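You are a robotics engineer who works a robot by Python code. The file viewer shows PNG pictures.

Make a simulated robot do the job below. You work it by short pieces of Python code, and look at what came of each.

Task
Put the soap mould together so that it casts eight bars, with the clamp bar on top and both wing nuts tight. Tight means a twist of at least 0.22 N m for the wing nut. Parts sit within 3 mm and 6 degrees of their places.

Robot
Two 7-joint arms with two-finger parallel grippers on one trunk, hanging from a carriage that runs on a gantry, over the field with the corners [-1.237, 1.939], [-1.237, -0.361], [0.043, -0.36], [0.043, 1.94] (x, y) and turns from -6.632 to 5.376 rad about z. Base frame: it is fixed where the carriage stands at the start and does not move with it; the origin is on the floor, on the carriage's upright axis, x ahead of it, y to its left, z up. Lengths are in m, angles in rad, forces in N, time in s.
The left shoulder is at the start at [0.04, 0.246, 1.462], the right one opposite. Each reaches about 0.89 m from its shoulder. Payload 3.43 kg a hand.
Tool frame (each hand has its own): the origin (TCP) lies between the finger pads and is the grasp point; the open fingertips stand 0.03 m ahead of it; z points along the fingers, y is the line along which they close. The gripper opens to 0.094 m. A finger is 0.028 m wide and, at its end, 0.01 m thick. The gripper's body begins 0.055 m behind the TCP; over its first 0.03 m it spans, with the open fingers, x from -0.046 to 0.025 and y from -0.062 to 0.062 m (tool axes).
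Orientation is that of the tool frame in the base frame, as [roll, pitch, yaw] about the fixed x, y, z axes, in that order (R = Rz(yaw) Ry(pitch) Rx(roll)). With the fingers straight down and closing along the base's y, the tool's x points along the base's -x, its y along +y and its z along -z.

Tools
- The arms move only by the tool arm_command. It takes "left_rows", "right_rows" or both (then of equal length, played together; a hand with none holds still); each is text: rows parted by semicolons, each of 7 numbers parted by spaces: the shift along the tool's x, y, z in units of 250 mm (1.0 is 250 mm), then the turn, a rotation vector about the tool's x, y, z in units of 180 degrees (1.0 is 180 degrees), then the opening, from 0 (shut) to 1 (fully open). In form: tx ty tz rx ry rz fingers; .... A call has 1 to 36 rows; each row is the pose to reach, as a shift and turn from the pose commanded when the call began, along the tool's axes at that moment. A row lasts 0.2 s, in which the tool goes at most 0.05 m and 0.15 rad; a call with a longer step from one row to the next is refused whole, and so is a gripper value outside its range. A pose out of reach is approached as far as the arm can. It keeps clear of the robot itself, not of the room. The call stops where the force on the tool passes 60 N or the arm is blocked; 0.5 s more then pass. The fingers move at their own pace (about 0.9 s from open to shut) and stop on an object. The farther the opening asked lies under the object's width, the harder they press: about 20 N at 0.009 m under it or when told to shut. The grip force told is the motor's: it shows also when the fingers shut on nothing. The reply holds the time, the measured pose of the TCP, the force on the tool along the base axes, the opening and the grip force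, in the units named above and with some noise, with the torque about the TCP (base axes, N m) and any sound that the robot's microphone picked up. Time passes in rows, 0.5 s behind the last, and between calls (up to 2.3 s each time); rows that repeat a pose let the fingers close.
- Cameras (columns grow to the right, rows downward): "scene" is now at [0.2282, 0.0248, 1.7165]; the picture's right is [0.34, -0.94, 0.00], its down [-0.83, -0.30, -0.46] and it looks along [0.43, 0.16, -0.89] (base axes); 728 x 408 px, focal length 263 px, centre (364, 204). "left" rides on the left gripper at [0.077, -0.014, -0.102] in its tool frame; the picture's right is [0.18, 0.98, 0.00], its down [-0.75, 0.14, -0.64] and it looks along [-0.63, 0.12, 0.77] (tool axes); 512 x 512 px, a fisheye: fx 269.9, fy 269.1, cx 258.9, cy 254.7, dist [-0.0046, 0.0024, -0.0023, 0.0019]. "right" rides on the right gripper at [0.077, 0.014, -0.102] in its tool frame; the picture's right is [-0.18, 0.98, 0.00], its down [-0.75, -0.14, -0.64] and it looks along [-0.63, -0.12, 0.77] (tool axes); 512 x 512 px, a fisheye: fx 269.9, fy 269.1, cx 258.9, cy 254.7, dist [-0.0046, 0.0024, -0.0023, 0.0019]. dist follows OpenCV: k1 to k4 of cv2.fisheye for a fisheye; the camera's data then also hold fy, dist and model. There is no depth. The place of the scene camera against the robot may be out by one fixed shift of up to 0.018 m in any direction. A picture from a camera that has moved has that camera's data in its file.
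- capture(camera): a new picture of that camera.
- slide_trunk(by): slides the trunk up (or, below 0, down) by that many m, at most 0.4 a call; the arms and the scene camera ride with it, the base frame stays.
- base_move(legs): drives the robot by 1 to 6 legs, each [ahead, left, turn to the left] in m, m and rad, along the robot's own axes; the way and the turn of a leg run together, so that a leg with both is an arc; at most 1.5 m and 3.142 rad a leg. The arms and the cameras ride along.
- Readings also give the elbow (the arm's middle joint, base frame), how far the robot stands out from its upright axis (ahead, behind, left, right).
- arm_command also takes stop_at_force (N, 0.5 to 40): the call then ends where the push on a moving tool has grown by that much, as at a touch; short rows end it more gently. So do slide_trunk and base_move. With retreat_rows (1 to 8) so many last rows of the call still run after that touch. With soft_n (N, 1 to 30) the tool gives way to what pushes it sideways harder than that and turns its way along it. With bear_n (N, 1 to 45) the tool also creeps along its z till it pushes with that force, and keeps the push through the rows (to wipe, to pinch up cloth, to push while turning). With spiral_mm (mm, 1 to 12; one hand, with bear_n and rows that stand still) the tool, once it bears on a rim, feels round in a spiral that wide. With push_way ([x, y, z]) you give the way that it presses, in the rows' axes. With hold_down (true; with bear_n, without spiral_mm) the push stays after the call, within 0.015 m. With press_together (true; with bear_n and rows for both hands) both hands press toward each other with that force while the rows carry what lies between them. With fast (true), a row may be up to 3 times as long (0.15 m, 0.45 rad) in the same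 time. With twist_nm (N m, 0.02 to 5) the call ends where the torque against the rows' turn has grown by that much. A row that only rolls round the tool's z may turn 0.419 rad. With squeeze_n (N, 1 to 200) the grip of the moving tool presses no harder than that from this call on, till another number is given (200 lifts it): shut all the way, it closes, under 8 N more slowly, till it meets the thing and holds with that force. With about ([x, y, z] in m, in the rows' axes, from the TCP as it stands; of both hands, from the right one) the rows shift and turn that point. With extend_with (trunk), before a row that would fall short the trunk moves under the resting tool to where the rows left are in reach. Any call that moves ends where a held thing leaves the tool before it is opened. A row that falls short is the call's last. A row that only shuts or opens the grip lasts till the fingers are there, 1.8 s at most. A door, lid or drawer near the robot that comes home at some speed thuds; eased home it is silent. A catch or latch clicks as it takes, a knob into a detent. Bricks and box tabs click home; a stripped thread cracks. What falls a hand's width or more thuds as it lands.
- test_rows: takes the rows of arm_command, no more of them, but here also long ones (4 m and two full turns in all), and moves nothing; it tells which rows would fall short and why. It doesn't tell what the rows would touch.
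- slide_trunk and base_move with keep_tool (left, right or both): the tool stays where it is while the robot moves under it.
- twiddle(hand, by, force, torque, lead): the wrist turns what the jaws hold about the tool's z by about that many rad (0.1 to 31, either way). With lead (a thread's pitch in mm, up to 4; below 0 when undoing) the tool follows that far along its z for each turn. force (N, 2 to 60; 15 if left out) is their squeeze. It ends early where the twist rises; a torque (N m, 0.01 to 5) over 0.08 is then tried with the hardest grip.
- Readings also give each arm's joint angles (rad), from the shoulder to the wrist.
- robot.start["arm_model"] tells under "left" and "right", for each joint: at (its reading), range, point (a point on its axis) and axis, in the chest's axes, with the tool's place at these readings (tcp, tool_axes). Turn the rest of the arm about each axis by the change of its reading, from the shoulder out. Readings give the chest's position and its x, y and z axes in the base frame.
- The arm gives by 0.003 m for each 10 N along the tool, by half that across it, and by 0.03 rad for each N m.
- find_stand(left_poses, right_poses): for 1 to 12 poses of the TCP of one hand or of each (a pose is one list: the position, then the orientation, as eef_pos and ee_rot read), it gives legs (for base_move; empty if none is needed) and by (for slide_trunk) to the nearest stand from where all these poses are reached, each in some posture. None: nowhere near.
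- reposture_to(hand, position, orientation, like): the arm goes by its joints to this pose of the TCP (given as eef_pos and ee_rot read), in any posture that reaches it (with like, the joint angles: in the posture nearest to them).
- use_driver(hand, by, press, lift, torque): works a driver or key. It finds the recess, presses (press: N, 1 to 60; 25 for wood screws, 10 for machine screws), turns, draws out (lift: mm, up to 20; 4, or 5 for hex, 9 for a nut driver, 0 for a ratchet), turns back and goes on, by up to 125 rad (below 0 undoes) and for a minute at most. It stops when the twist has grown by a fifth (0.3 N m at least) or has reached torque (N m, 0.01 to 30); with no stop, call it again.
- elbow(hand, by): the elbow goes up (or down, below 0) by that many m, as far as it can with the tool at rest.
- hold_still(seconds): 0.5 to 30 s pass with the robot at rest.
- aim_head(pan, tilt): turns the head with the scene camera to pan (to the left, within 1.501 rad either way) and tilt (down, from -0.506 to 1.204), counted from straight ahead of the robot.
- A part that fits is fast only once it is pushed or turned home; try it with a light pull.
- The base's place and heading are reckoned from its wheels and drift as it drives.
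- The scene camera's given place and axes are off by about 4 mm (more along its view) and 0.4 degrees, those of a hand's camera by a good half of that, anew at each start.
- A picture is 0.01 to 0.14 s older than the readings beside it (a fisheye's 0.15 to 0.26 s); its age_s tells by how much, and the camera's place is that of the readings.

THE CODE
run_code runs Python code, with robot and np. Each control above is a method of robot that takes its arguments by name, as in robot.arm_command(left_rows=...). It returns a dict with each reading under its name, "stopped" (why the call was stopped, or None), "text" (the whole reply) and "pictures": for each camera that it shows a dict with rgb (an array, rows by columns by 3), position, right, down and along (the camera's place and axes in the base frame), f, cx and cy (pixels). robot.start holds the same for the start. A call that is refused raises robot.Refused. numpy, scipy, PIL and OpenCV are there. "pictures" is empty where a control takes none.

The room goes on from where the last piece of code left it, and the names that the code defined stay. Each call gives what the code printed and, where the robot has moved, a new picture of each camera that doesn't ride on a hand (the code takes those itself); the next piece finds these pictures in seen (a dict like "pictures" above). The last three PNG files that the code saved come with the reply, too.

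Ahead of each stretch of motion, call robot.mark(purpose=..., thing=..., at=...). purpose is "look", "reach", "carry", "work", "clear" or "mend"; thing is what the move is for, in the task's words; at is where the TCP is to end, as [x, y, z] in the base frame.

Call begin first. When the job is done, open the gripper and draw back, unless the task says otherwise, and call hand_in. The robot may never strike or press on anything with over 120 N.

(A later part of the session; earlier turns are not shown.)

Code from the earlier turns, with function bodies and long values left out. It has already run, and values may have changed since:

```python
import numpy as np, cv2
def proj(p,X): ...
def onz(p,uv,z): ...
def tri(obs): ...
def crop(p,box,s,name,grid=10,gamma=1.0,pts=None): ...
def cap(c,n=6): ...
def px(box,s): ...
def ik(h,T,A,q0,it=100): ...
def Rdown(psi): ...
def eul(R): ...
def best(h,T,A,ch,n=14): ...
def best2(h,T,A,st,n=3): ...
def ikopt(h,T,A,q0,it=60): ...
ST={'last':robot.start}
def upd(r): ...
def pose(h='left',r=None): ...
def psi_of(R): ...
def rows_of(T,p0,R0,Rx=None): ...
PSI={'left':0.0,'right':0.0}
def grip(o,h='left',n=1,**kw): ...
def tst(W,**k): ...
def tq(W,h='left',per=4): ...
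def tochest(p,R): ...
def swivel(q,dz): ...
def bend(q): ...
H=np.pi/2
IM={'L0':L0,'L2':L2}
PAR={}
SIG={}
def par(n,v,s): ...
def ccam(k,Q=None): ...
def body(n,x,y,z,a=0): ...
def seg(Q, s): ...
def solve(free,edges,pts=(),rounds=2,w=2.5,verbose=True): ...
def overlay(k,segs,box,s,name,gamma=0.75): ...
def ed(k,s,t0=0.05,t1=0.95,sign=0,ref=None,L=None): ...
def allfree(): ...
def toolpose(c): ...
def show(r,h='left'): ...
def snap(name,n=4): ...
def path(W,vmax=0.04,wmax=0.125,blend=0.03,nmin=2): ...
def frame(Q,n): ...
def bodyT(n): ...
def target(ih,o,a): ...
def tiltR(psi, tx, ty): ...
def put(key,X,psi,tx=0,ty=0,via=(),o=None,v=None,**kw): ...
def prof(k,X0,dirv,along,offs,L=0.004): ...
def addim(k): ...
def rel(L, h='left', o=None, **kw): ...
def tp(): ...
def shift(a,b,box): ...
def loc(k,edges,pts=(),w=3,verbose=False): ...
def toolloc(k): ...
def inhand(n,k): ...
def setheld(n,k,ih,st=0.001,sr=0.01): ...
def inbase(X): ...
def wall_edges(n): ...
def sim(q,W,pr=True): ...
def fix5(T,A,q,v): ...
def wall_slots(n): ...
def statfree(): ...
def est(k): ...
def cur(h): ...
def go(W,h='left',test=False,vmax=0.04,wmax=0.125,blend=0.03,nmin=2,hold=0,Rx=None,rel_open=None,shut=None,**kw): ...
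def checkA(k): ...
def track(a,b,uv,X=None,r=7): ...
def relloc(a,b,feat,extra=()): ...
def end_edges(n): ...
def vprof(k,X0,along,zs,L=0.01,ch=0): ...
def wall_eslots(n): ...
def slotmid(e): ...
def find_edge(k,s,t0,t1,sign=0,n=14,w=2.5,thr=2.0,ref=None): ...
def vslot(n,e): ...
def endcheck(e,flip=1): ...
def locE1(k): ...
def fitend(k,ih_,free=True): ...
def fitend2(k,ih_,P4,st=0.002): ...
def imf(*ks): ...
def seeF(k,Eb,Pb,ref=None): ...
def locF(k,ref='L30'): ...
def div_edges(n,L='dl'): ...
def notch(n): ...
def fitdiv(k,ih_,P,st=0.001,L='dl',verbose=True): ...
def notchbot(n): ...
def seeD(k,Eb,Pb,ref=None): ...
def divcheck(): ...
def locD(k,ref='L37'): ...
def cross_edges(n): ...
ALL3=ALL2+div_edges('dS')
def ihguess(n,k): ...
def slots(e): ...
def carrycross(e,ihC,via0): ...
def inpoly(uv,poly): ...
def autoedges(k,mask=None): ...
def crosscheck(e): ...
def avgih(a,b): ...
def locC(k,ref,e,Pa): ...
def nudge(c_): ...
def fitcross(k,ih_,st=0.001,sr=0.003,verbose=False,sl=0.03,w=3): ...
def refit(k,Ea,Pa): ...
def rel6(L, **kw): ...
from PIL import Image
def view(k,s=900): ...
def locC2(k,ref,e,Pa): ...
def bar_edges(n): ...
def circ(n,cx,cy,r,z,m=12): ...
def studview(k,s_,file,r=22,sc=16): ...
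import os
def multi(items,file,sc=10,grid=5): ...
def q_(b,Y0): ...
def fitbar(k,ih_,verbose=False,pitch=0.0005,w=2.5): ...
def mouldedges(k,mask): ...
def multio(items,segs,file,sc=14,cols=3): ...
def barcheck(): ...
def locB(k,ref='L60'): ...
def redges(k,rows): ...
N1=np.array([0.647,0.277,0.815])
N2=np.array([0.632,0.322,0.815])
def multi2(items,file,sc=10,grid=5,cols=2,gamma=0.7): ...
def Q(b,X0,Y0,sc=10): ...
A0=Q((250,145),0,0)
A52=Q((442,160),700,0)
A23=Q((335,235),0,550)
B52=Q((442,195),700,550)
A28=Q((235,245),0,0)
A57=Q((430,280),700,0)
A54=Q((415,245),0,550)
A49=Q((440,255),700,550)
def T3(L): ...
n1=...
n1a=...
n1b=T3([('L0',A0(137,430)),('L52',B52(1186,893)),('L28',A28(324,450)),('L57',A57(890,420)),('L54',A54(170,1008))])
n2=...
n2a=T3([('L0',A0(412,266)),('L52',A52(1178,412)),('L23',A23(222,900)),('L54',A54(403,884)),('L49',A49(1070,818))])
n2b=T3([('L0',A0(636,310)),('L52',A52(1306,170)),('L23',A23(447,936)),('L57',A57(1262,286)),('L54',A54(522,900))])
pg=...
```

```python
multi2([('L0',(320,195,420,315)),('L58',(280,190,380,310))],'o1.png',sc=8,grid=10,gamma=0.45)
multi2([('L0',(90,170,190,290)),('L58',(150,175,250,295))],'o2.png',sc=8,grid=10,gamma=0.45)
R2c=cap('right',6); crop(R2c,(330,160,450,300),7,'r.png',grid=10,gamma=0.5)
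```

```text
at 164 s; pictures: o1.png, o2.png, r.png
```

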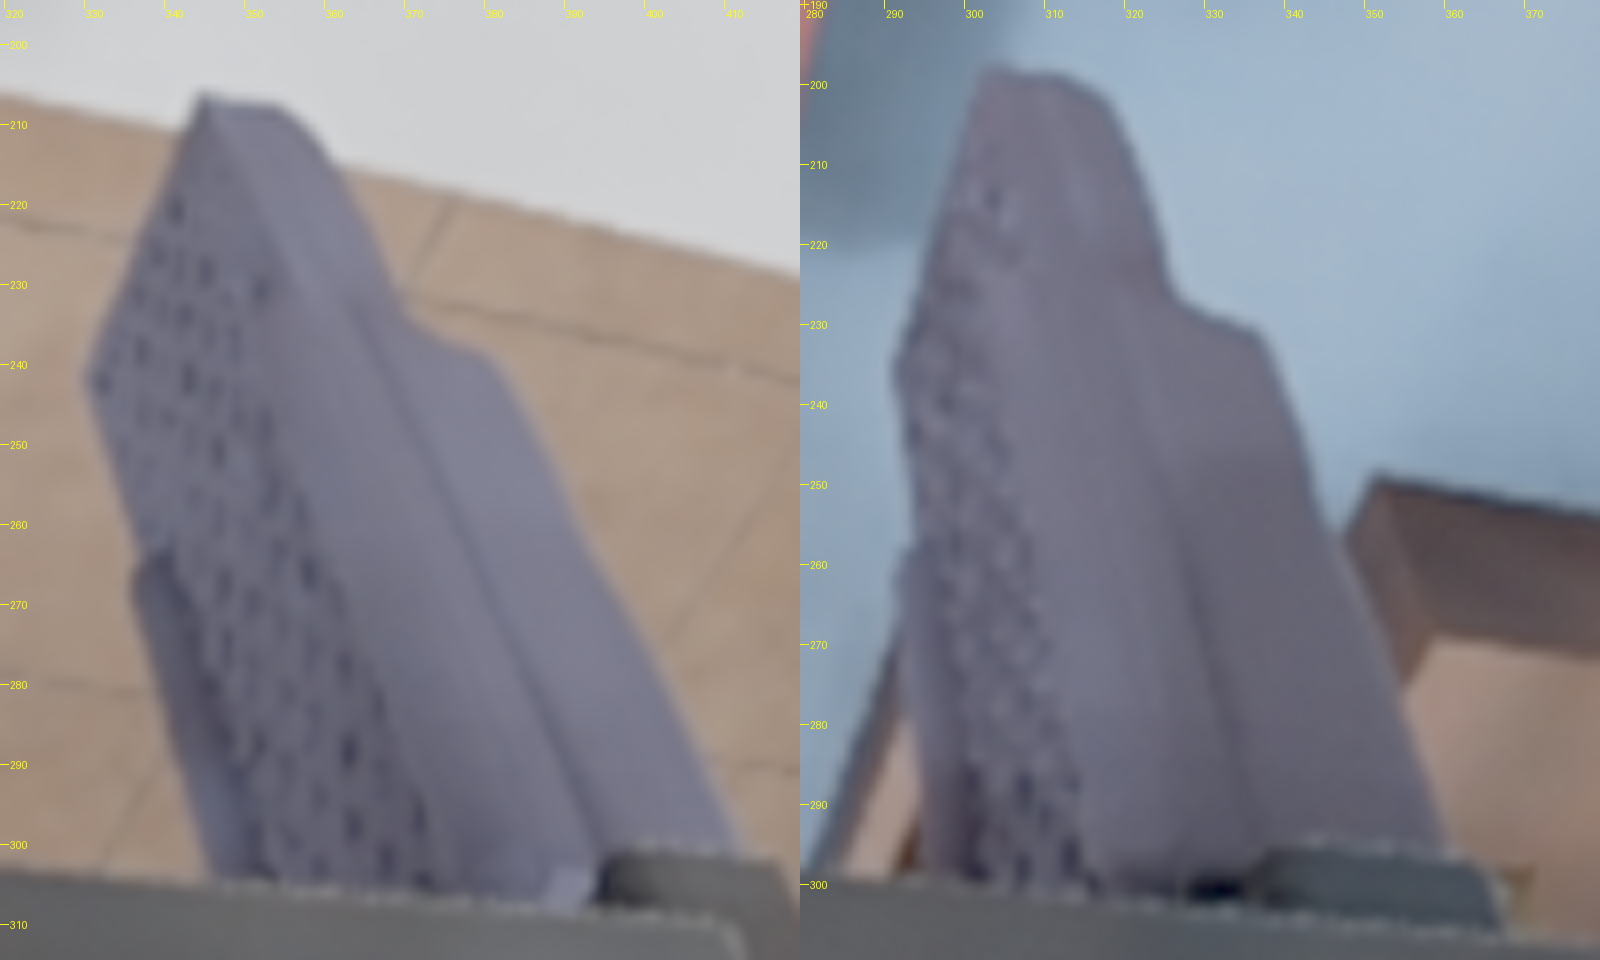

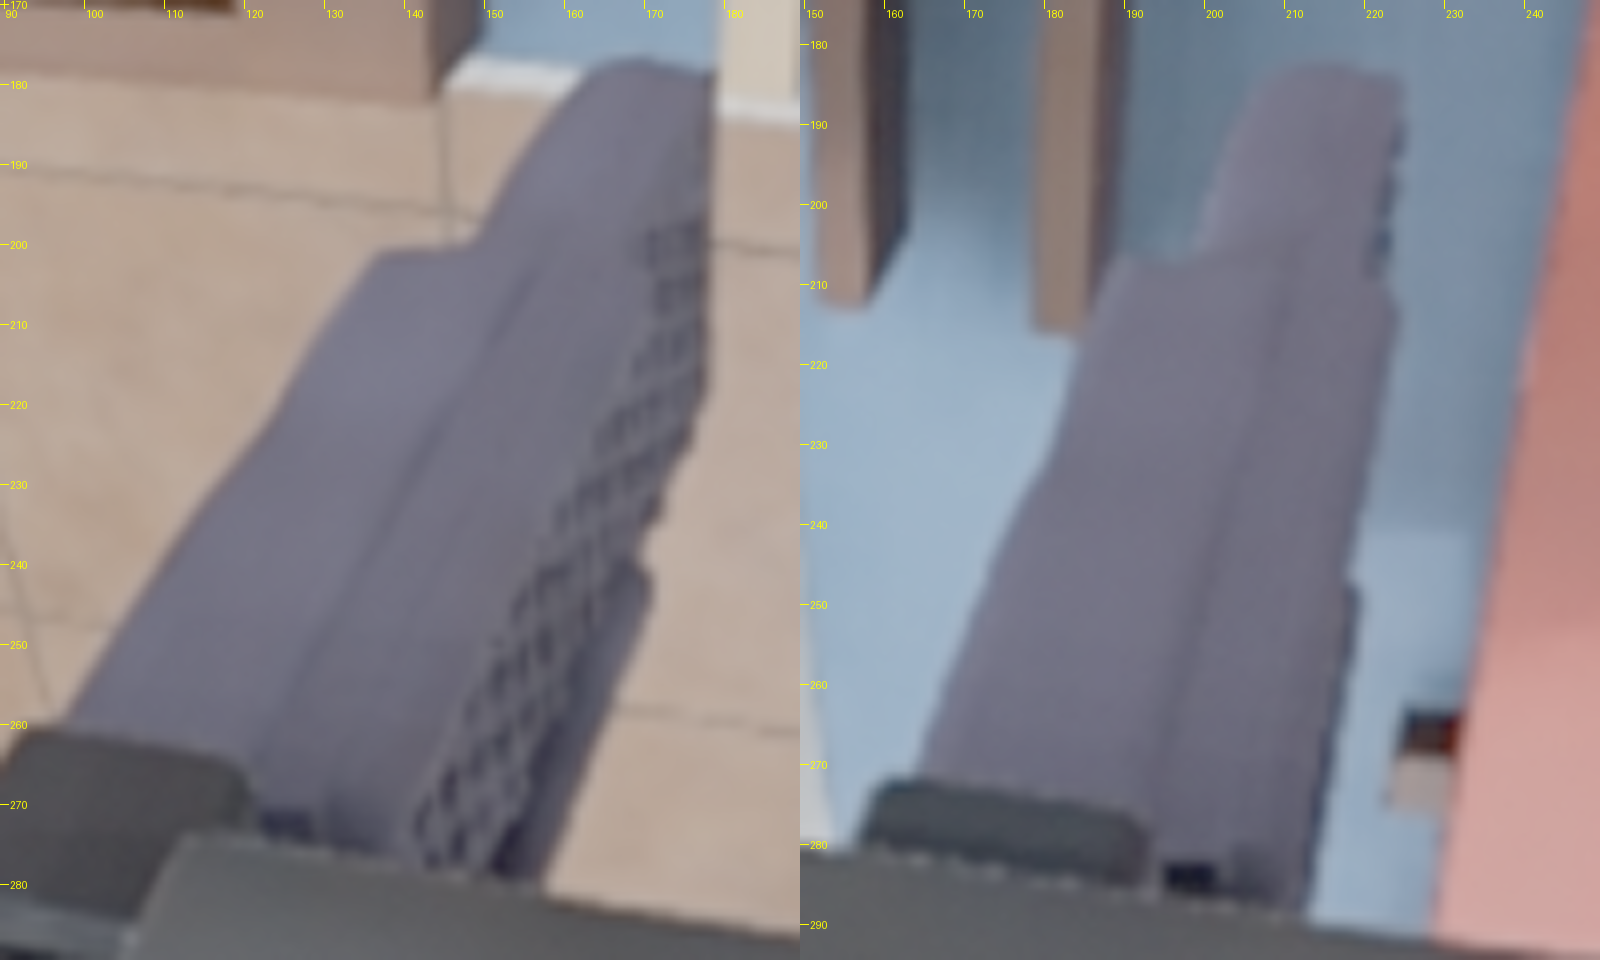

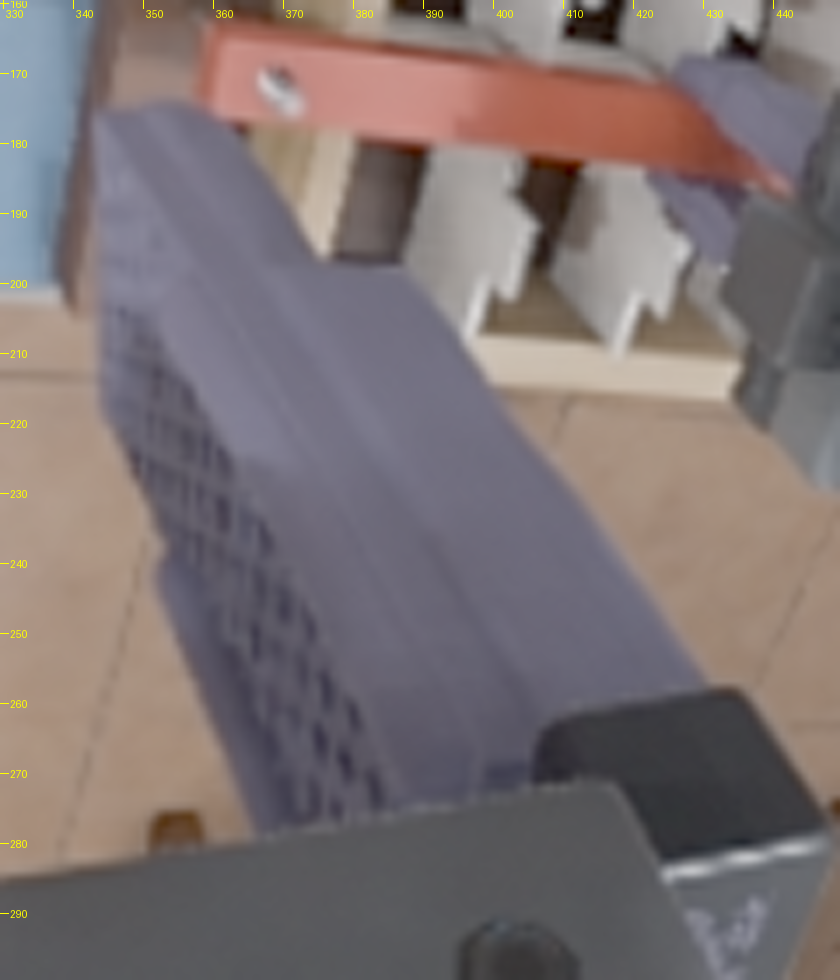

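```python
def toolcam(k,dy):
    c=dict(ccam(k)); p,R=toolloc(k)
    c['position']=R.T@(c['position']-p)-np.array([0,dy,0])
    for a in ('right','down','along'): c[a]=R.T@c[a]
    return c
r0=Q((320,195),0,0,8); r58=Q((280,190),800,0,8); l0=Q((90,170),0,0,8); l58=Q((150,175),800,0,8)
for nm,a,b in (('tip near',r0(200,90),r58(982,64)),('tip far',r0(84,378),r58(892,368)),('rib far',r0(132,580),r58(897,562)),('step out',r0(492,356),r58(1262,333)),('step in',r0(405,315),r58(1178,296))):
    X,res=tri([(toolcam('L0',0.0468),a),(toolcam('L58',0.02105),b)]); print(nm,np.round(X*1e3,1),np.round(res,1).tolist())
for nm,a,b in (('tip near',l0(716,72),l58(1402,76)),('step out',l0(378,252),l58(1117,254)),('step in',l0(478,240),l58(1196,258)),('rib far',l0(654,590),l58(1361,598))):
    X,res=tri([(toolcam('L0',-0.0468),a),(toolcam('L58',-0.02105),b)]); print(nm,np.round(X*1e3,1),np.round(res,1).tolist())
c=toolcam('L0',0); print(c['position'])
# rails of the second end wall
for k_,uv in (('L57',A57(822,217)),('L57',A57(935,232)),('L54',A54(85,795)),('L54',A54(188,810))): print(onz(ccam(k_),uv,0.823))
print(tri([(ccam('L57'),A57(940,232)),(ccam('L52'),B52(912,948)),(ccam('L54'),A54(195,808))]))
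```

```text
tip near [18.4 -1.6 23.6] [[-0.0, 0.2], [0.0, -0.2]]
tip far [-7.4 -1.1 24. ] [[-0.0, 0.1], [0.0, -0.1]]
rib far [-5.2 -3.7 -0.9] [[0.1, -0.4], [-0.1, 0.5]]
step out [17.3 12.7 -1.7] [[-0.1, 0.3], [0.1, -0.3]]
step in [15.1  9.4  4.4] [[-0.1, 0.5], [0.1, -0.5]]
tip near [11.7 -1.4 37.3] [[0.0, -0.4], [-0.1, 0.4]]
step out [ 12.4 -15.3   6.4] [[0.1, -0.7], [-0.1, 0.8]]
step in [  8.5 -11.7  14.4] [[-0.1, 0.3], [0.1, -0.3]]
rib far [-14.    1.6   9.6] [[0.1, -0.6], [-0.1, 0.6]]
[ 0.0799 -0.0136 -0.1025]
[0.6418 0.2418 0.823 ]
[0.6427 0.2644 0.823 ]
[0.6419 0.2429 0.823 ]
[0.6414 0.2627 0.823 ]
(array([0.6398, 0.2615, 0.825 ]), [array([ 0.1, -0.5]), array([0.2, 0.2]), array([-0. ,  0.2])])
at 164 s; pictures: none, as the robot has not moved
```

```python
am=robot.start['arm_model']['left']
q0=np.array(ST['last']['left_joint angles'])
o=ik('left',*tochest([0.573,-0.05,0.922],Rdown(-H)),q0); print(o)
C=np.array(ST['last']['chest axes']).T; cp=np.array(ST['last']['chest position'])
sh=cp+C@np.array([0.04,0.2462,0]); print('shoulder',sh)
P=np.array(am['point']); L1=np.linalg.norm(P[3]-P[1]); L2=np.linalg.norm(P[5]-P[3]); print(L1,L2,L1+L2)
for T_ in (1.524,1.50,1.48,1.46,1.44):
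    out=[]
    for nm,X in (('n1',(0.660,0.279,0.841)),('n2',(0.644,0.324,0.849)),('sL',(0.573,0.1025,0.95)),('sL',(0.573,0.1025,0.935)),('sR',(0.573,-0.202,0.95)),('sR',(0.573,-0.202,0.935))):
        w=np.array(X)+[0,0,0.19]; s=np.array([sh[0],sh[1],T_]); d=np.linalg.norm(w-s); h=np.linalg.norm((w-s)[:2])
        beta=np.arccos(np.clip((L2**2+d**2-L1**2)/(2*L2*d),-1,1)); slope=np.arctan2(T_-w[2],h)-beta
        out.append('%s d=%.3f q6~%.2f'%(nm,d,-(H-slope)))
    print(T_,out)
```

```text
(array([ 0.299 ,  0.0557, -0.1484,  1.0998, -0.4902, -1.3649, -0.7109]), np.float64(1.1516416451217701e-07))
shoulder [0.1381 0.1199 1.524 ]
0.3402405031738579 0.3619213312309734 0.7021618344048313
1.524 ['n1 d=0.735 q6~-0.84', 'n2 d=0.730 q6~-0.84', 'sL d=0.580 q6~-1.42', 'sL d=0.590 q6~-1.38', 'sR d=0.664 q6~-1.28', 'sR d=0.672 q6~-1.22']
1.5 ['n1 d=0.720 q6~-0.86', 'n2 d=0.714 q6~-0.87', 'sL d=0.565 q6~-1.49', 'sL d=0.575 q6~-1.45', 'sR d=0.650 q6~-1.36', 'sR d=0.658 q6~-1.31']
1.48 ['n1 d=0.707 q6~-0.88', 'n2 d=0.702 q6~-0.93', 'sL d=0.552 q6~-1.55', 'sL d=0.562 q6~-1.51', 'sR d=0.639 q6~-1.42', 'sR d=0.647 q6~-1.38']
1.46 ['n1 d=0.694 q6~-1.05', 'n2 d=0.689 q6~-1.10', 'sL d=0.540 q6~-1.60', 'sL d=0.549 q6~-1.56', 'sR d=0.629 q6~-1.48', 'sR d=0.636 q6~-1.44']
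1.44 ['n1 d=0.682 q6~-1.16', 'n2 d=0.677 q6~-1.20', 'sL d=0.529 q6~-1.66', 'sL d=0.537 q6~-1.62', 'sR d=0.619 q6~-1.54', 'sR d=0.626 q6~-1.50']
at 164 s; pictures: none, as the robot has not moved
```

```python
psN=np.radians(6.3)
p,_=tp()
W=[(p[0],p[1],0.962,PSI['left'],0.35,0.025),(0.615,0.11,0.972,-0.75,0.30),(0.659,0.275,0.968,psN,0.25)]
T=go(W,test=True,rel_open=0.35)
robot.mark(purpose='reach',thing='first wing nut',at=[0.660,0.279,0.841])
W[-1]=(0.660,0.279,0.968,psN,0.25)
r=go(W,rel_open=0.35)
r=upd(robot.slide_trunk(by=-0.08)); show(r)
print(r['chest position'],r['right_eef_pos'])
snap('L65'); view('L65')
```

```text
17 rows: every row is in reach
t 168.5 stop None | p [0.6585 0.2799 0.9654] psi 6.80 tilt [-0.16  0.19] F [0.4, 0.9, 0.2] T [0.03, -0.03, -0.02] w 0.0233 gf 0.0 q [ 0.45  0.26  0.48  0.89 -0.01 -1.41 -0.17]
t 170.1 stop None | p [0.659  0.2795 0.8864] psi 6.78 tilt [-0.17  0.13] F [0.1, 0.7, -0.4] T [0.0, 0.04, -0.04] w 0.0233 gf 0.1 q [ 0.45  0.26  0.48  0.89  0.01 -1.41 -0.19]
[0.0371, -0.1091, 1.4435] [0.4763, -0.4073, 1.1821]
L65 [0.6596 0.2799 0.8871]
at 170 s; pictures: scene, L65_v.png
```

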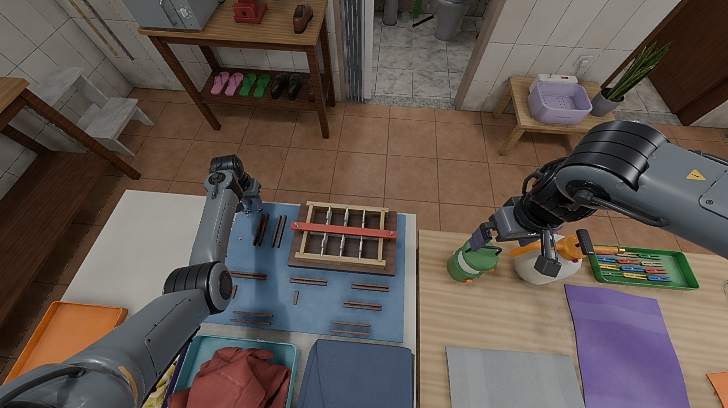

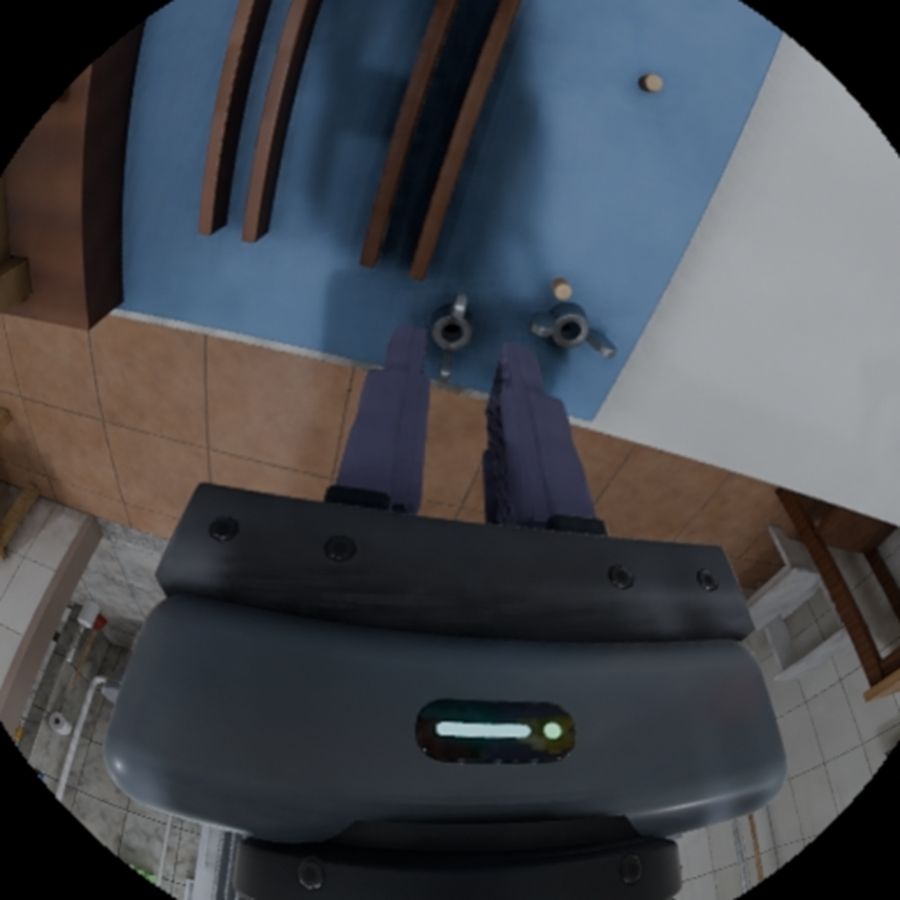

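```python
crop(IM['L65'],(235,150,360,225),11,'c.png',grid=5,gamma=0.55)
S=cap('scene',6); crop(S,(270,190,410,285),8,'s.png',grid=10,gamma=0.8)
```

```text
at 170 s; pictures: c.png, s.png
```

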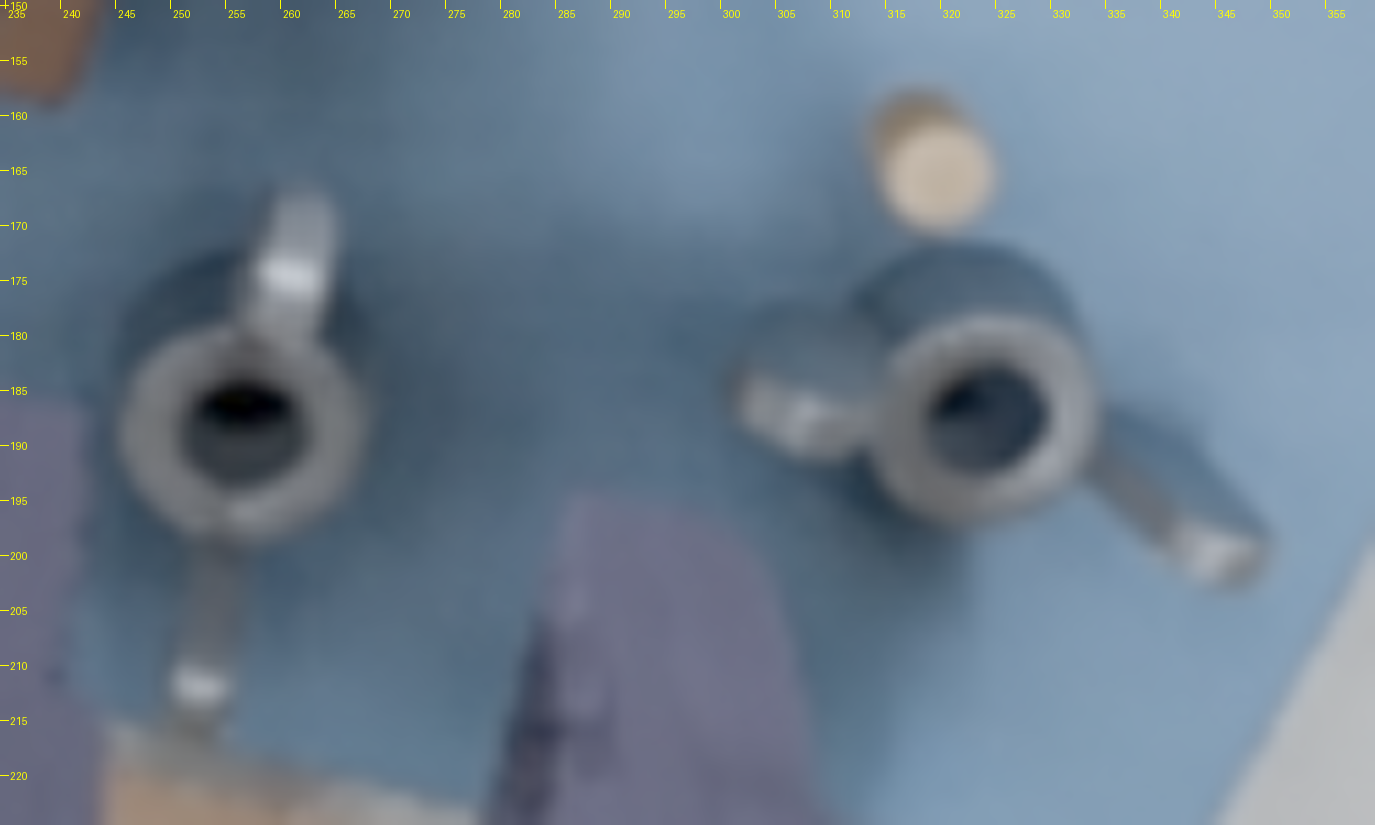

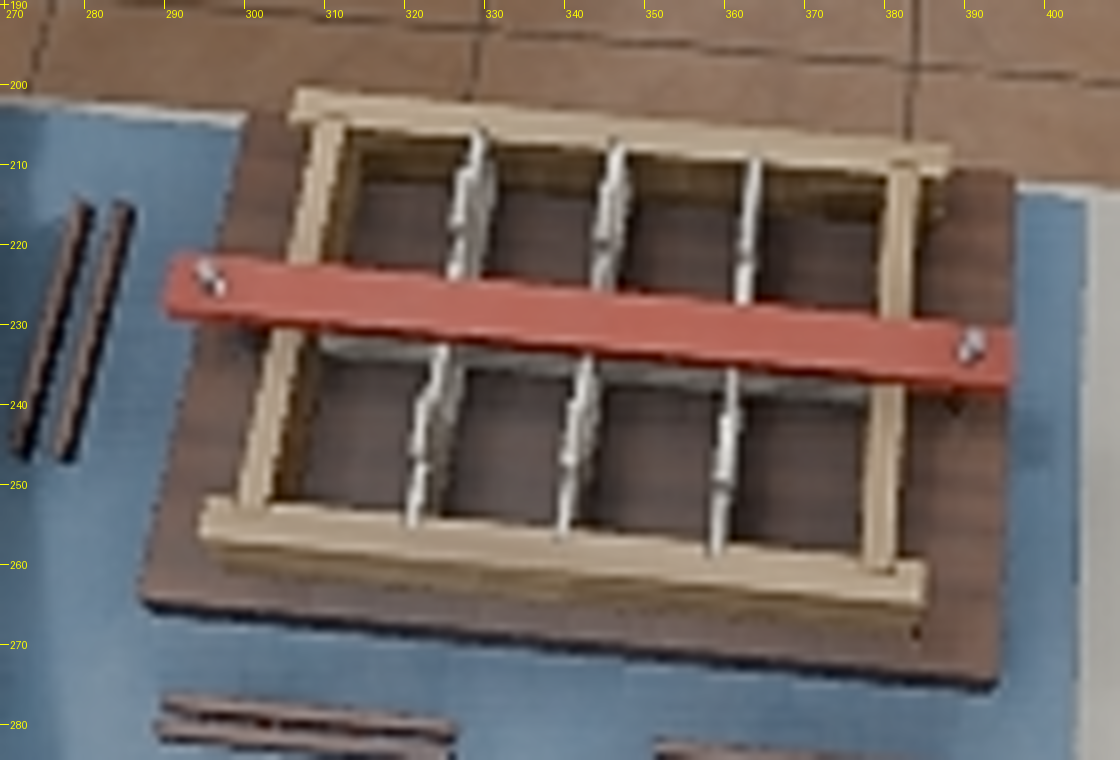

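```python
A65=Q((235,150),0,0,11); c=ccam('L65')
for z in (0.8183,):
    print('n1',onz(c,A65(243,434),z),'n2',onz(c,A65(985,419),z))
    print('n1 ring',[np.round((onz(c,A65(*u),z)-onz(c,A65(243,434),z))*1e3,1) for u in ((116,434),(370,434),(243,546),(178,434),(310,434))])
print('wing n1',onz(c,A65(290,275),0.8283),onz(c,A65(200,686),0.8283),'ends',onz(c,A65(308,182),0.824),onz(c,A65(190,745),0.826))
print('wing n2',onz(c,A65(805,425),0.828),onz(c,A65(1210,553),0.828),'ends',onz(c,A65(728,385),0.824),onz(c,A65(1272,555),0.825))
print('thick',np.linalg.norm(onz(c,A65(258,270),0.828)-onz(c,A65(326,280),0.828)))
print('peg',onz(c,A65(941,177),0.8165),onz(c,A65(916,140),0.809))
print('n2 base near edge',onz(c,A65(965,240),0.809), 'n1 base',onz(c,A65(215,253),0.809),onz(c,A65(116,340),0.809))
n1=T3([('L0',A0(145,303)),('L52',B52(1070,826)),('L28',A28(332,289)),('L57',A57(908,301)),('L54',A54(180,897)),('L49',A49(884,828)),('L65',A65(243,434))])
n2=T3([('L0',A0(513,258)),('L52',A52(1183,247)),('L23',A23(320,858)),('L57',A57(1180,230)),('L54',A54(438,845)),('L49',A49(1100,776)),('L65',A65(985,419))])
print(toolloc('L65')[0])
```

```text
n1 [0.6629 0.2787 0.8183] n2 [0.6467 0.3238 0.8183]
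n1 ring [array([ 2.4, -7.7,  0. ]), array([-2.4,  7.7,  0. ]), array([7.8, 2.4, 0. ]), array([ 1.2, -4. ,  0. ]), array([-1.3,  4.1,  0. ])]
wing n1 [0.6474 0.277  0.8283] [0.6761 0.28   0.8283] ends [0.643  0.2767 0.824 ] [0.6819 0.281  0.826 ]
wing n2 [0.6472 0.3096 0.828 ] [0.6466 0.3379 0.828 ] ends [0.6478 0.3053 0.824 ] [0.6465 0.3435 0.825 ]
thick 0.00402122257731641
peg [0.6326 0.3149 0.8165] [0.633  0.3149 0.809 ]
n2 base near edge [0.6384 0.3208 0.809 ] n1 base [0.6551 0.2743 0.809 ] [0.6631 0.2699 0.809 ]
[0.661  0.279  0.8181] [[-0.2, 0.5], [0.1, -0.3], [-0.5, 0.0], [0.2, 0.1], [-0.1, 0.2], [-0.3, 0.4], [1.2, -2.3]]
[0.6442 0.3239 0.8183] [[-0.0, -0.1], [-0.1, -0.8], [-0.7, 0.3], [-0.4, 0.4], [-0.3, 0.4], [0.1, 0.7], [1.5, -2.9]]
[0.6596 0.2799 0.8871]
at 170 s; pictures: none, as the robot has not moved
```

```python
multi2([('L65',(35,155,85,200)),('L65',(345,25,395,70)),('L0',(290,70,340,115)),('L28',(315,145,365,190)),('L52',(385,135,435,180)),('L53',(420,160,470,205))],'o1.png',sc=10,cols=3)
overlay('L65',ALL3,(0,0,130,210),5,'o2.png')
```

```text
at 170 s; pictures: o1.png, o2.png
```

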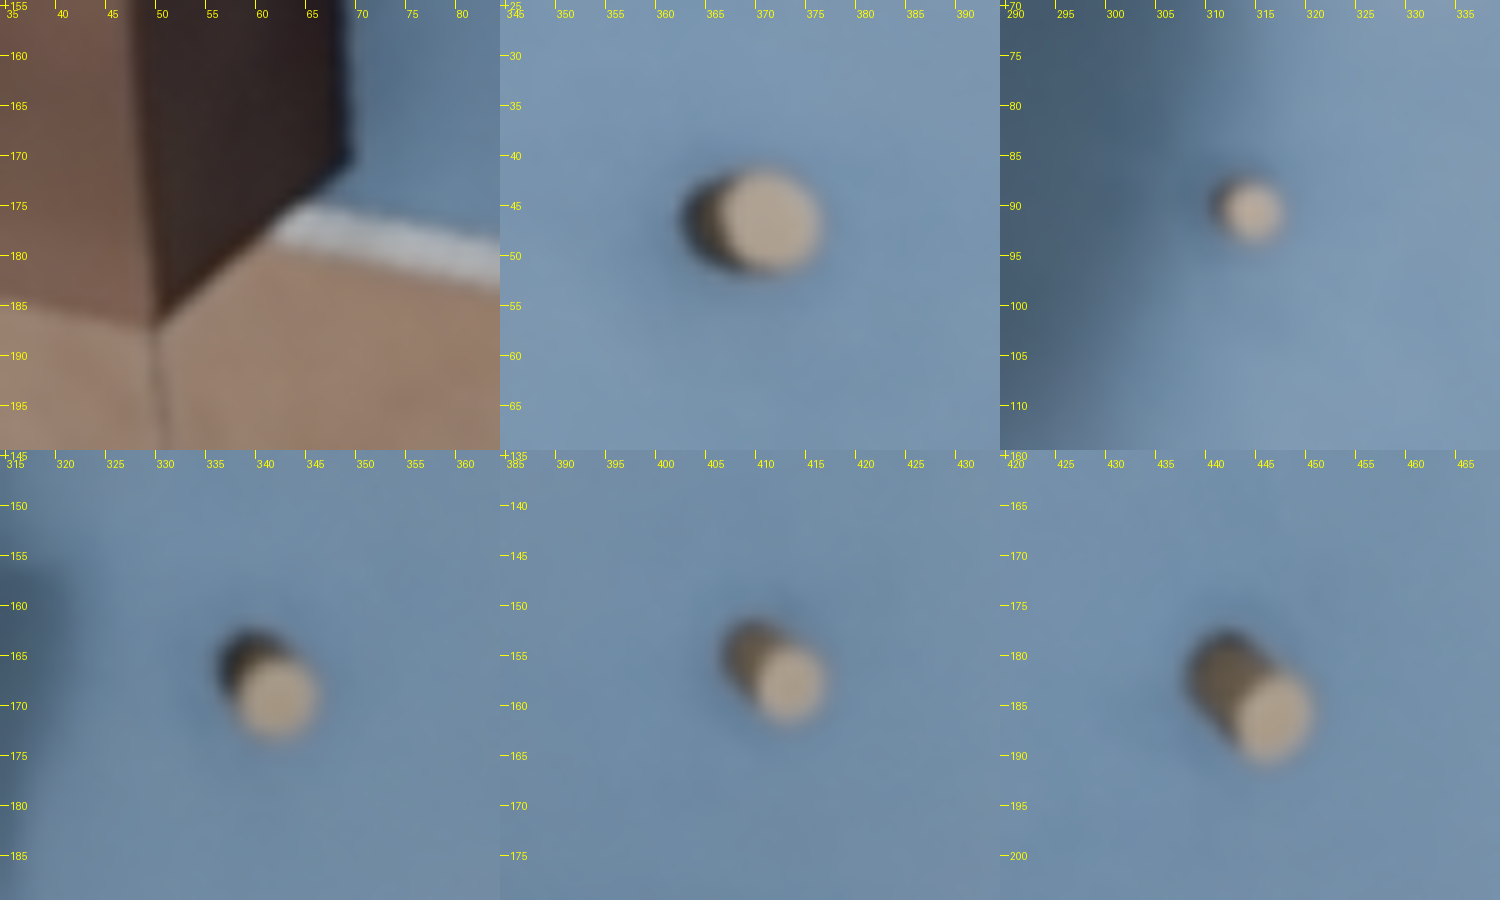

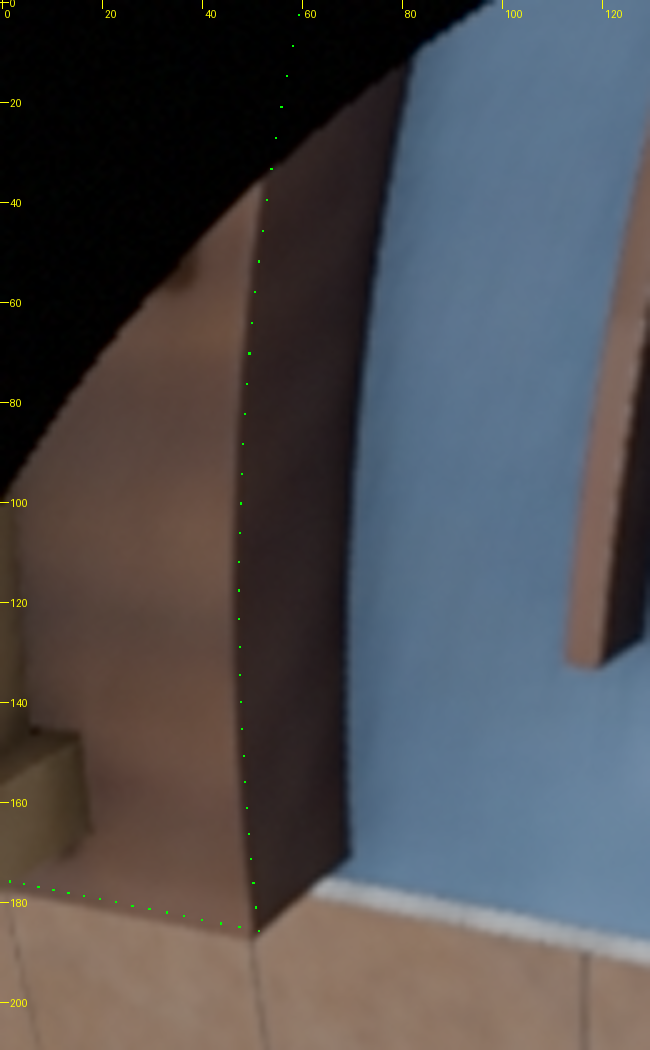

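```python
pg1=T3([('L0',Q((290,70),1000,0)(1254,211)),('L28',Q((315,145),0,450)(278,699)),('L52',Q((385,135),500,450)(791,684)),('L53',Q((420,160),1000,450)(1274,718))])
n1=T3([('L0',A0(145,303)),('L52',B52(1070,826)),('L28',A28(332,289)),('L57',A57(908,301)),('L54',A54(180,897)),('L49',A49(884,828))])
n2=T3([('L0',A0(513,258)),('L52',A52(1183,247)),('L23',A23(320,858)),('L57',A57(1180,230)),('L54',A54(438,845)),('L49',A49(1100,776))])
def wpt(X): return '%.5f,%.5f,%.5f'%tuple(X)
P65=[('L65','W',wpt(pg1),Q((345,25),500,0)(771,221)),('L65','W',wpt(n1),A65(243,434)),('L65','W',wpt(n2),A65(985,419)),('L65','W',wpt(pg),A65(941,177)),('L65','base','ax,ay',Q((35,155),0,0)(155,331))]
for i in range(3): SIG['L65_t%d'%i]=(0,0.002)
E65=[]; ed('L65',('base','-ax,ay','ax,ay'),.62,.97,0,None,E65)
loc('L65',E65,P65,verbose=True)
print(toolloc('L65'))
c=ccam('L65'); print('n1',onz(c,A65(243,434),0.8185),'n2',onz(c,A65(985,419),0.8185)); 
print(tri([(c,Q((35,155),0,0)(357,161)),(c,Q((35,155),0,0)(357,161))])[0] if False else [onz(c,Q((35,155),0,0)(357,161),z) for z in (0.8086,0.810,0.812)])
```

```text
[0.5403 0.3155 0.8175] [[0.2, 0.0], [0.2, 0.8], [0.0, -0.4], [-1.1, 0.6]]
[0.6606 0.279  0.8182] [[-0.2, 0.2], [-0.1, -0.3], [-0.4, -0.3], [0.3, -0.1], [0.1, -0.0], [-0.1, 0.2]]
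[0.6436 0.3238 0.8185] [[0.0, -0.5], [-0.4, -0.7], [-0.6, 0.0], [-0.1, 0.1], [-0.1, 0.2], [0.3, 0.5]]
L65 ('base', '-ax,ay', 'ax,ay') 14 med 0.01 sd 0.08
('L65', 'W', '0.54026,0.31548,0.81747') [ 0.83 -0.06]
('L65', 'W', '0.66058,0.27903,0.81815') [-0.41 -0.13]
('L65', 'W', '0.64364,0.32378,0.81847') [-0.08 -0.86]
('L65', 'W', '0.63067,0.31510,0.81636') [-0.51  0.27]
('L65', 'base', 'ax,ay') [0.33 0.66]

(array([0.6576, 0.2806, 0.8864]), array([[-0.9929, -0.1187, -0.0057],
       [-0.1187,  0.9929,  0.0008],
       [ 0.0055,  0.0015, -1.    ]]))
n1 [0.6604 0.2793 0.8185] n2 [0.6442 0.3241 0.8185]
[array([0.6848, 0.1247, 0.8086]), array([0.684 , 0.1257, 0.81  ]), array([0.6828, 0.1272, 0.812 ])]
at 170 s; pictures: none, as the robot has not moved
```

```python
est('L65')
r=go([(0.6603,0.2793,0.865,np.radians(6.1),0.25,0.012),(0.6603,0.2793,0.8412,np.radians(6.1),0.25,0.012)],shut=0,blend=0.01,hold=0)
snap('L66'); view('L66')
crop(IM['L66'],(225,165,315,265),11,'c.png',grid=5,gamma=0.5)
```

```text
t 172.1 stop None | p [0.6621 0.2792 0.8423] psi 5.66 tilt [0.07 0.1 ] F [-1.5, -0.6, 3.5] T [-0.02, 0.04, -0.01] w 0.0155 gf 19.8 q [ 0.53  0.3   0.46  0.62  0.   -1.23 -0.2 ]
L66 [0.6619 0.2797 0.8425]
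at 172 s; pictures: scene, L66_v.png, c.png
```

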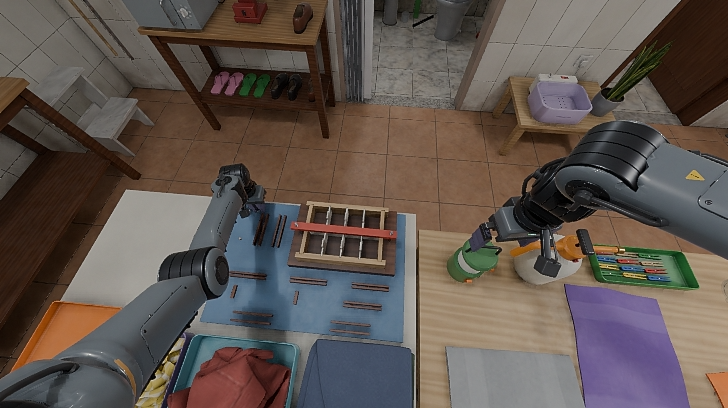

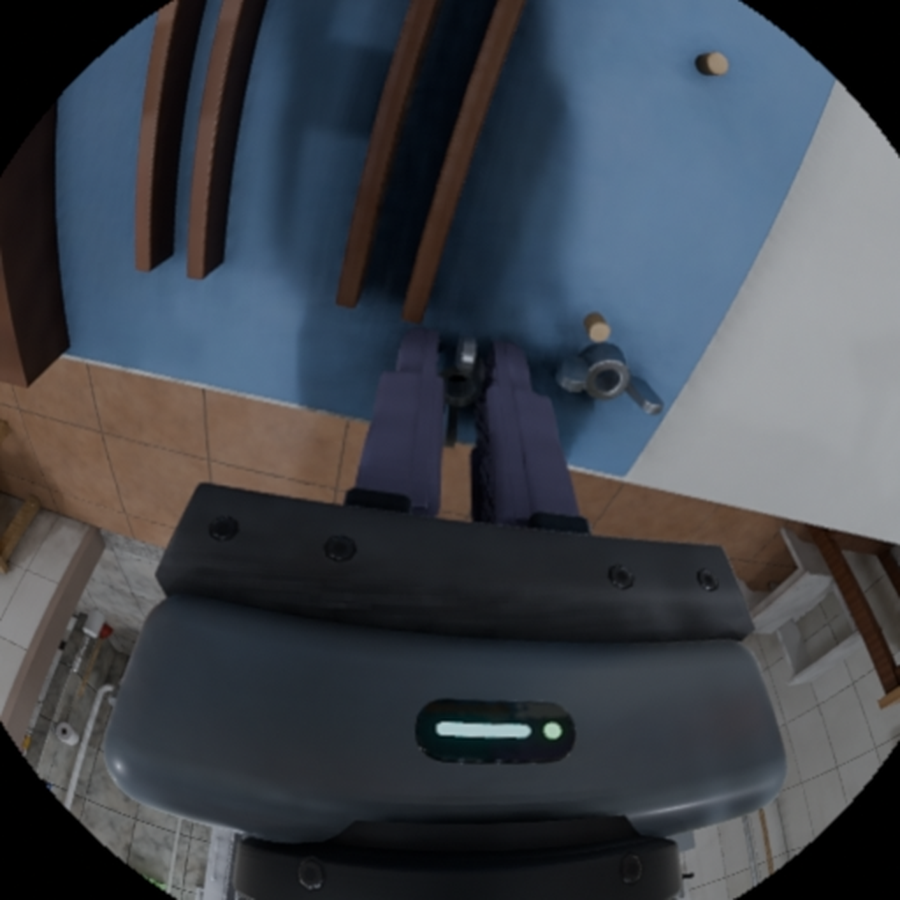

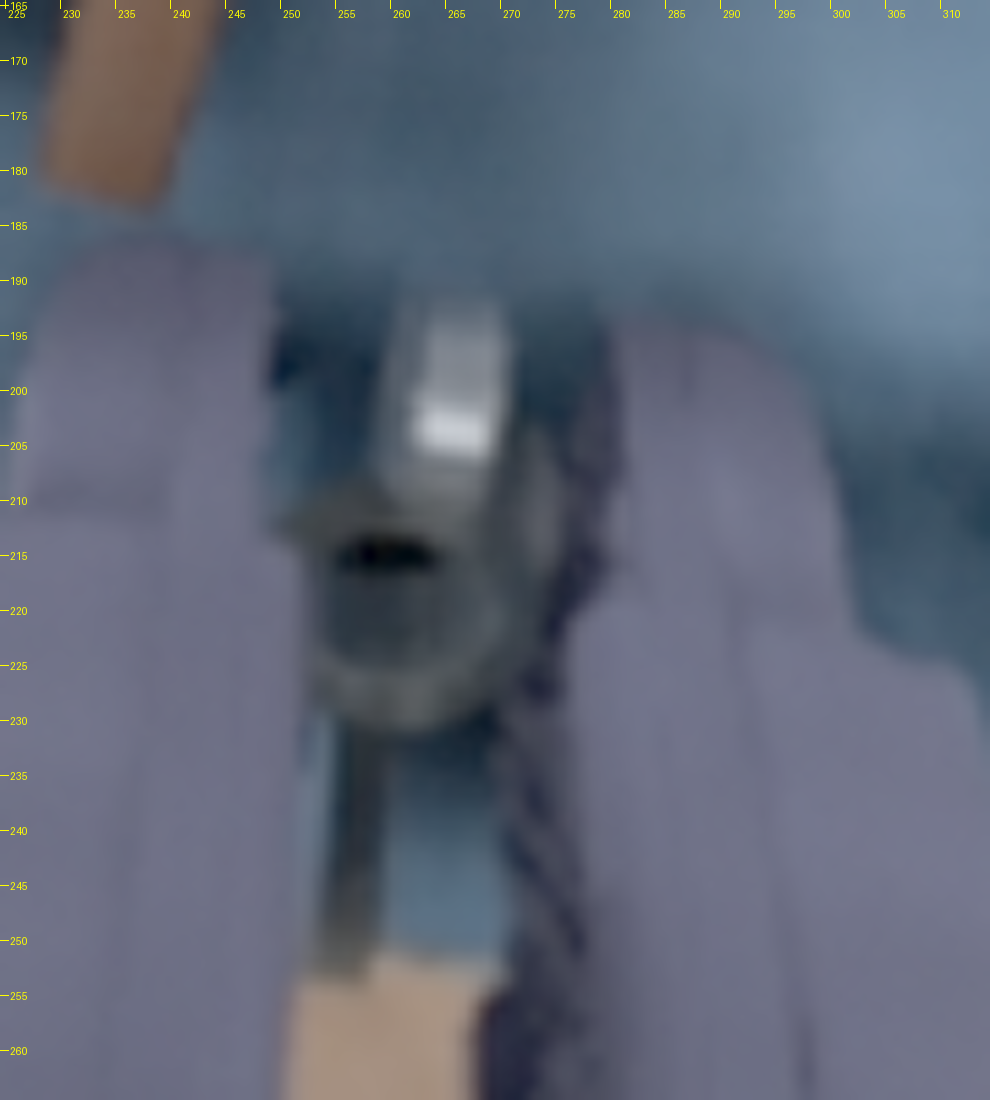

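```python
A66=Q((225,165),0,0,11); k='L66'
multi2([('L66',(380,15,430,60)),('L66',(315,170,380,240))][:1],'o1.png',sc=12,cols=1)
crop(IM[k],(310,170,390,245),11,'o2.png',grid=5,gamma=0.6)
crop(IM[k],(0,185,60,230),12,'o3.png',grid=5,gamma=0.6)
```

```text
at 172 s; pictures: o1.png, o2.png, o3.png
```

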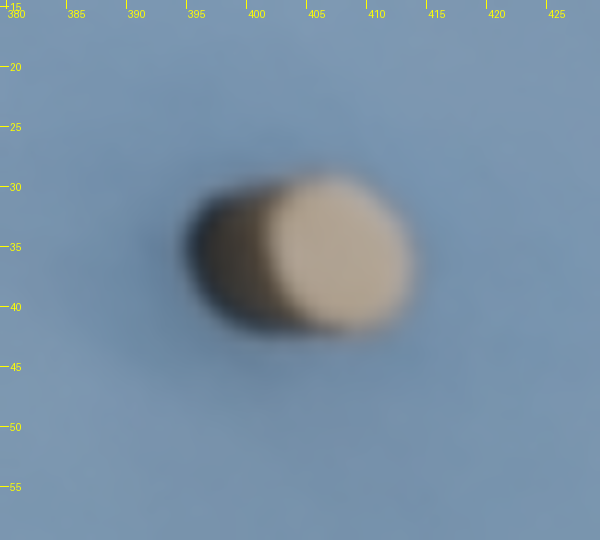

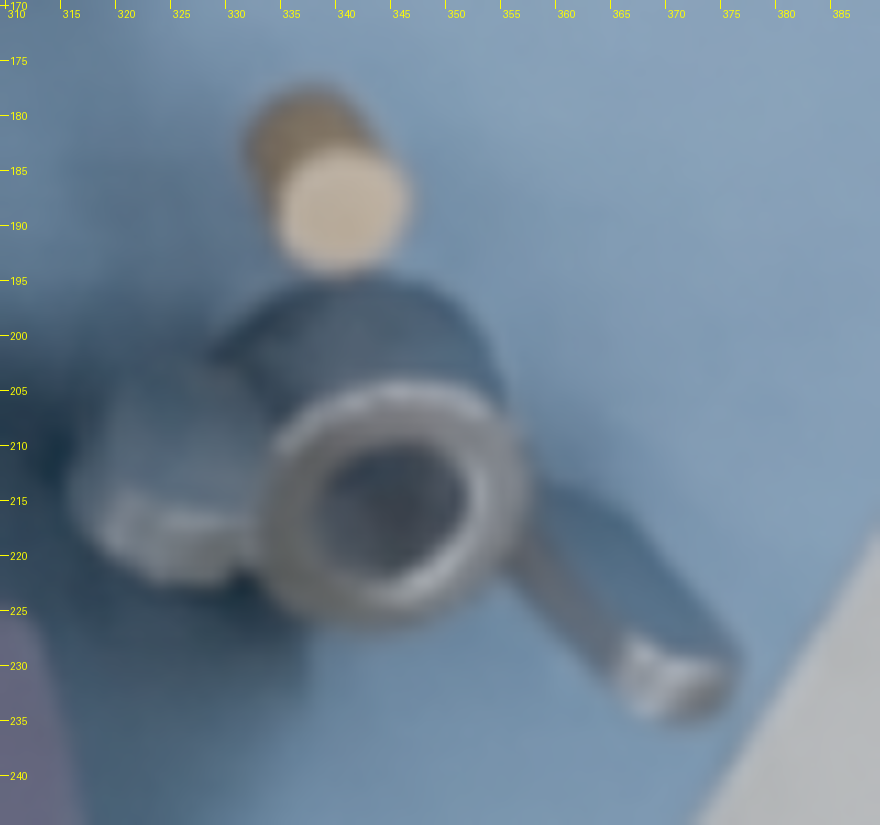

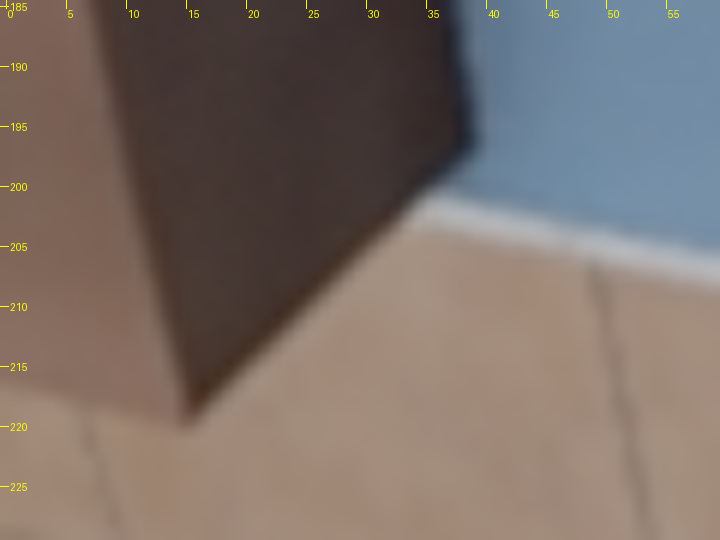

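```python
B66=Q((310,170),0,0,11); C66=Q((0,185),0,0,12); D66=Q((380,15),0,0,12)
fq=[]
for nm,X in (('pa',pg1),('pb',pg),('na',n1),('nb',n2)):
    for a,v in zip('xyz',X): par(nm+a,v,0.0007); fq.append(nm+a)
par('bb',0.030,0.001)
PP=[('L65','W','pax,pay,paz',Q((345,25),500,0)(771,221)),('L65','W','nax,nay,naz',A65(243,434)),('L65','W','nbx,nby,nbz',A65(985,419)),('L65','W','pbx,pby,pbz',A65(941,177)),('L65','base','ax,ay',Q((35,155),0,0)(155,331)),('L65','base','ax,ay,-bb',Q((35,155),0,0)(357,161)),
('L66','W','pax,pay,paz',D66(342,256)),('L66','W','nbx,nby,nbz',B66(392,509)),('L66','W','pbx,pby,pbz',B66(343,210)),('L66','base','ax,ay',C66(190,432)),('L66','base','ax,ay,-bb',C66(480,150))]
for i in range(3): SIG['L66_t%d'%i]=(0,0.002)
E66=[]; ed('L66',('base','-ax,ay','ax,ay'),.85,.98,0,None,E66)
solve(imf('L65','L66')+fq+['bb'],E65+E66,PP,rounds=2)
p66,R66=toolloc('L66'); print(p66,np.degrees(R66[:2,2]))
zt=(PAR['naz']+PAR['nbz'])/2
X=onz(ccam('L66'),A66(408,603),zt); print('nut top now',X,'before',[PAR['na'+a] for a in 'xyz'])
print('in hand top',R66.T@(X-p66),'bottom',R66.T@(X-[0,0,0.010]-p66),'mat',PAR['base.z']-PAR['bb'])
```

```text
L65 ('base', '-ax,ay', 'ax,ay') 14 med 0.05 sd 0.08
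L66 ('base', '-ax,ay', 'ax,ay') 14 med 0.10 sd 0.06
('L65', 'W', 'pax,pay,paz') [-0.05 -0.04]
('L65', 'W', 'nax,nay,naz') [-0.06 -0.12]
('L65', 'W', 'nbx,nby,nbz') [ 0.18 -0.11]
('L65', 'W', 'pbx,pby,pbz') [ 0.01 -0.11]
('L65', 'base', 'ax,ay') [ 0.21 -0.13]
('L65', 'base', 'ax,ay,-bb') [-0.02  0.55]
('L66', 'W', 'pax,pay,paz') [ 0.15 -0.06]
('L66', 'W', 'nbx,nby,nbz') [-0.17 -0.1 ]
('L66', 'W', 'pbx,pby,pbz') [-0.06  0.05]
('L66', 'base', 'ax,ay') [ 0.16 -0.05]
('L66', 'base', 'ax,ay,-bb') [ 0.49 -0.  ]
pax 540.93±0.36; pay 315.20±0.41; paz 817.09±0.64; pbx 630.74±0.34; pby 315.47±0.42; pbz 816.50±0.62; nax 660.97±0.42; nay 279.42±0.37; naz 818.39±0.64; nbx 644.41±0.37; nby 324.18±0.44; nbz 819.05±0.60; bb 29.33±0.32
[0.6618 0.2793 0.8417] [0.059  0.1631]
nut top now [0.6609 0.2802 0.8187] before [0.660965569365267, 0.27941906787431253, 0.8183852763404313]
in hand top [0.0009 0.0009 0.023 ] bottom [0.0009 0.0009 0.033 ] mat 0.8093054334028932
at 172 s; pictures: none, as the robot has not moved
```

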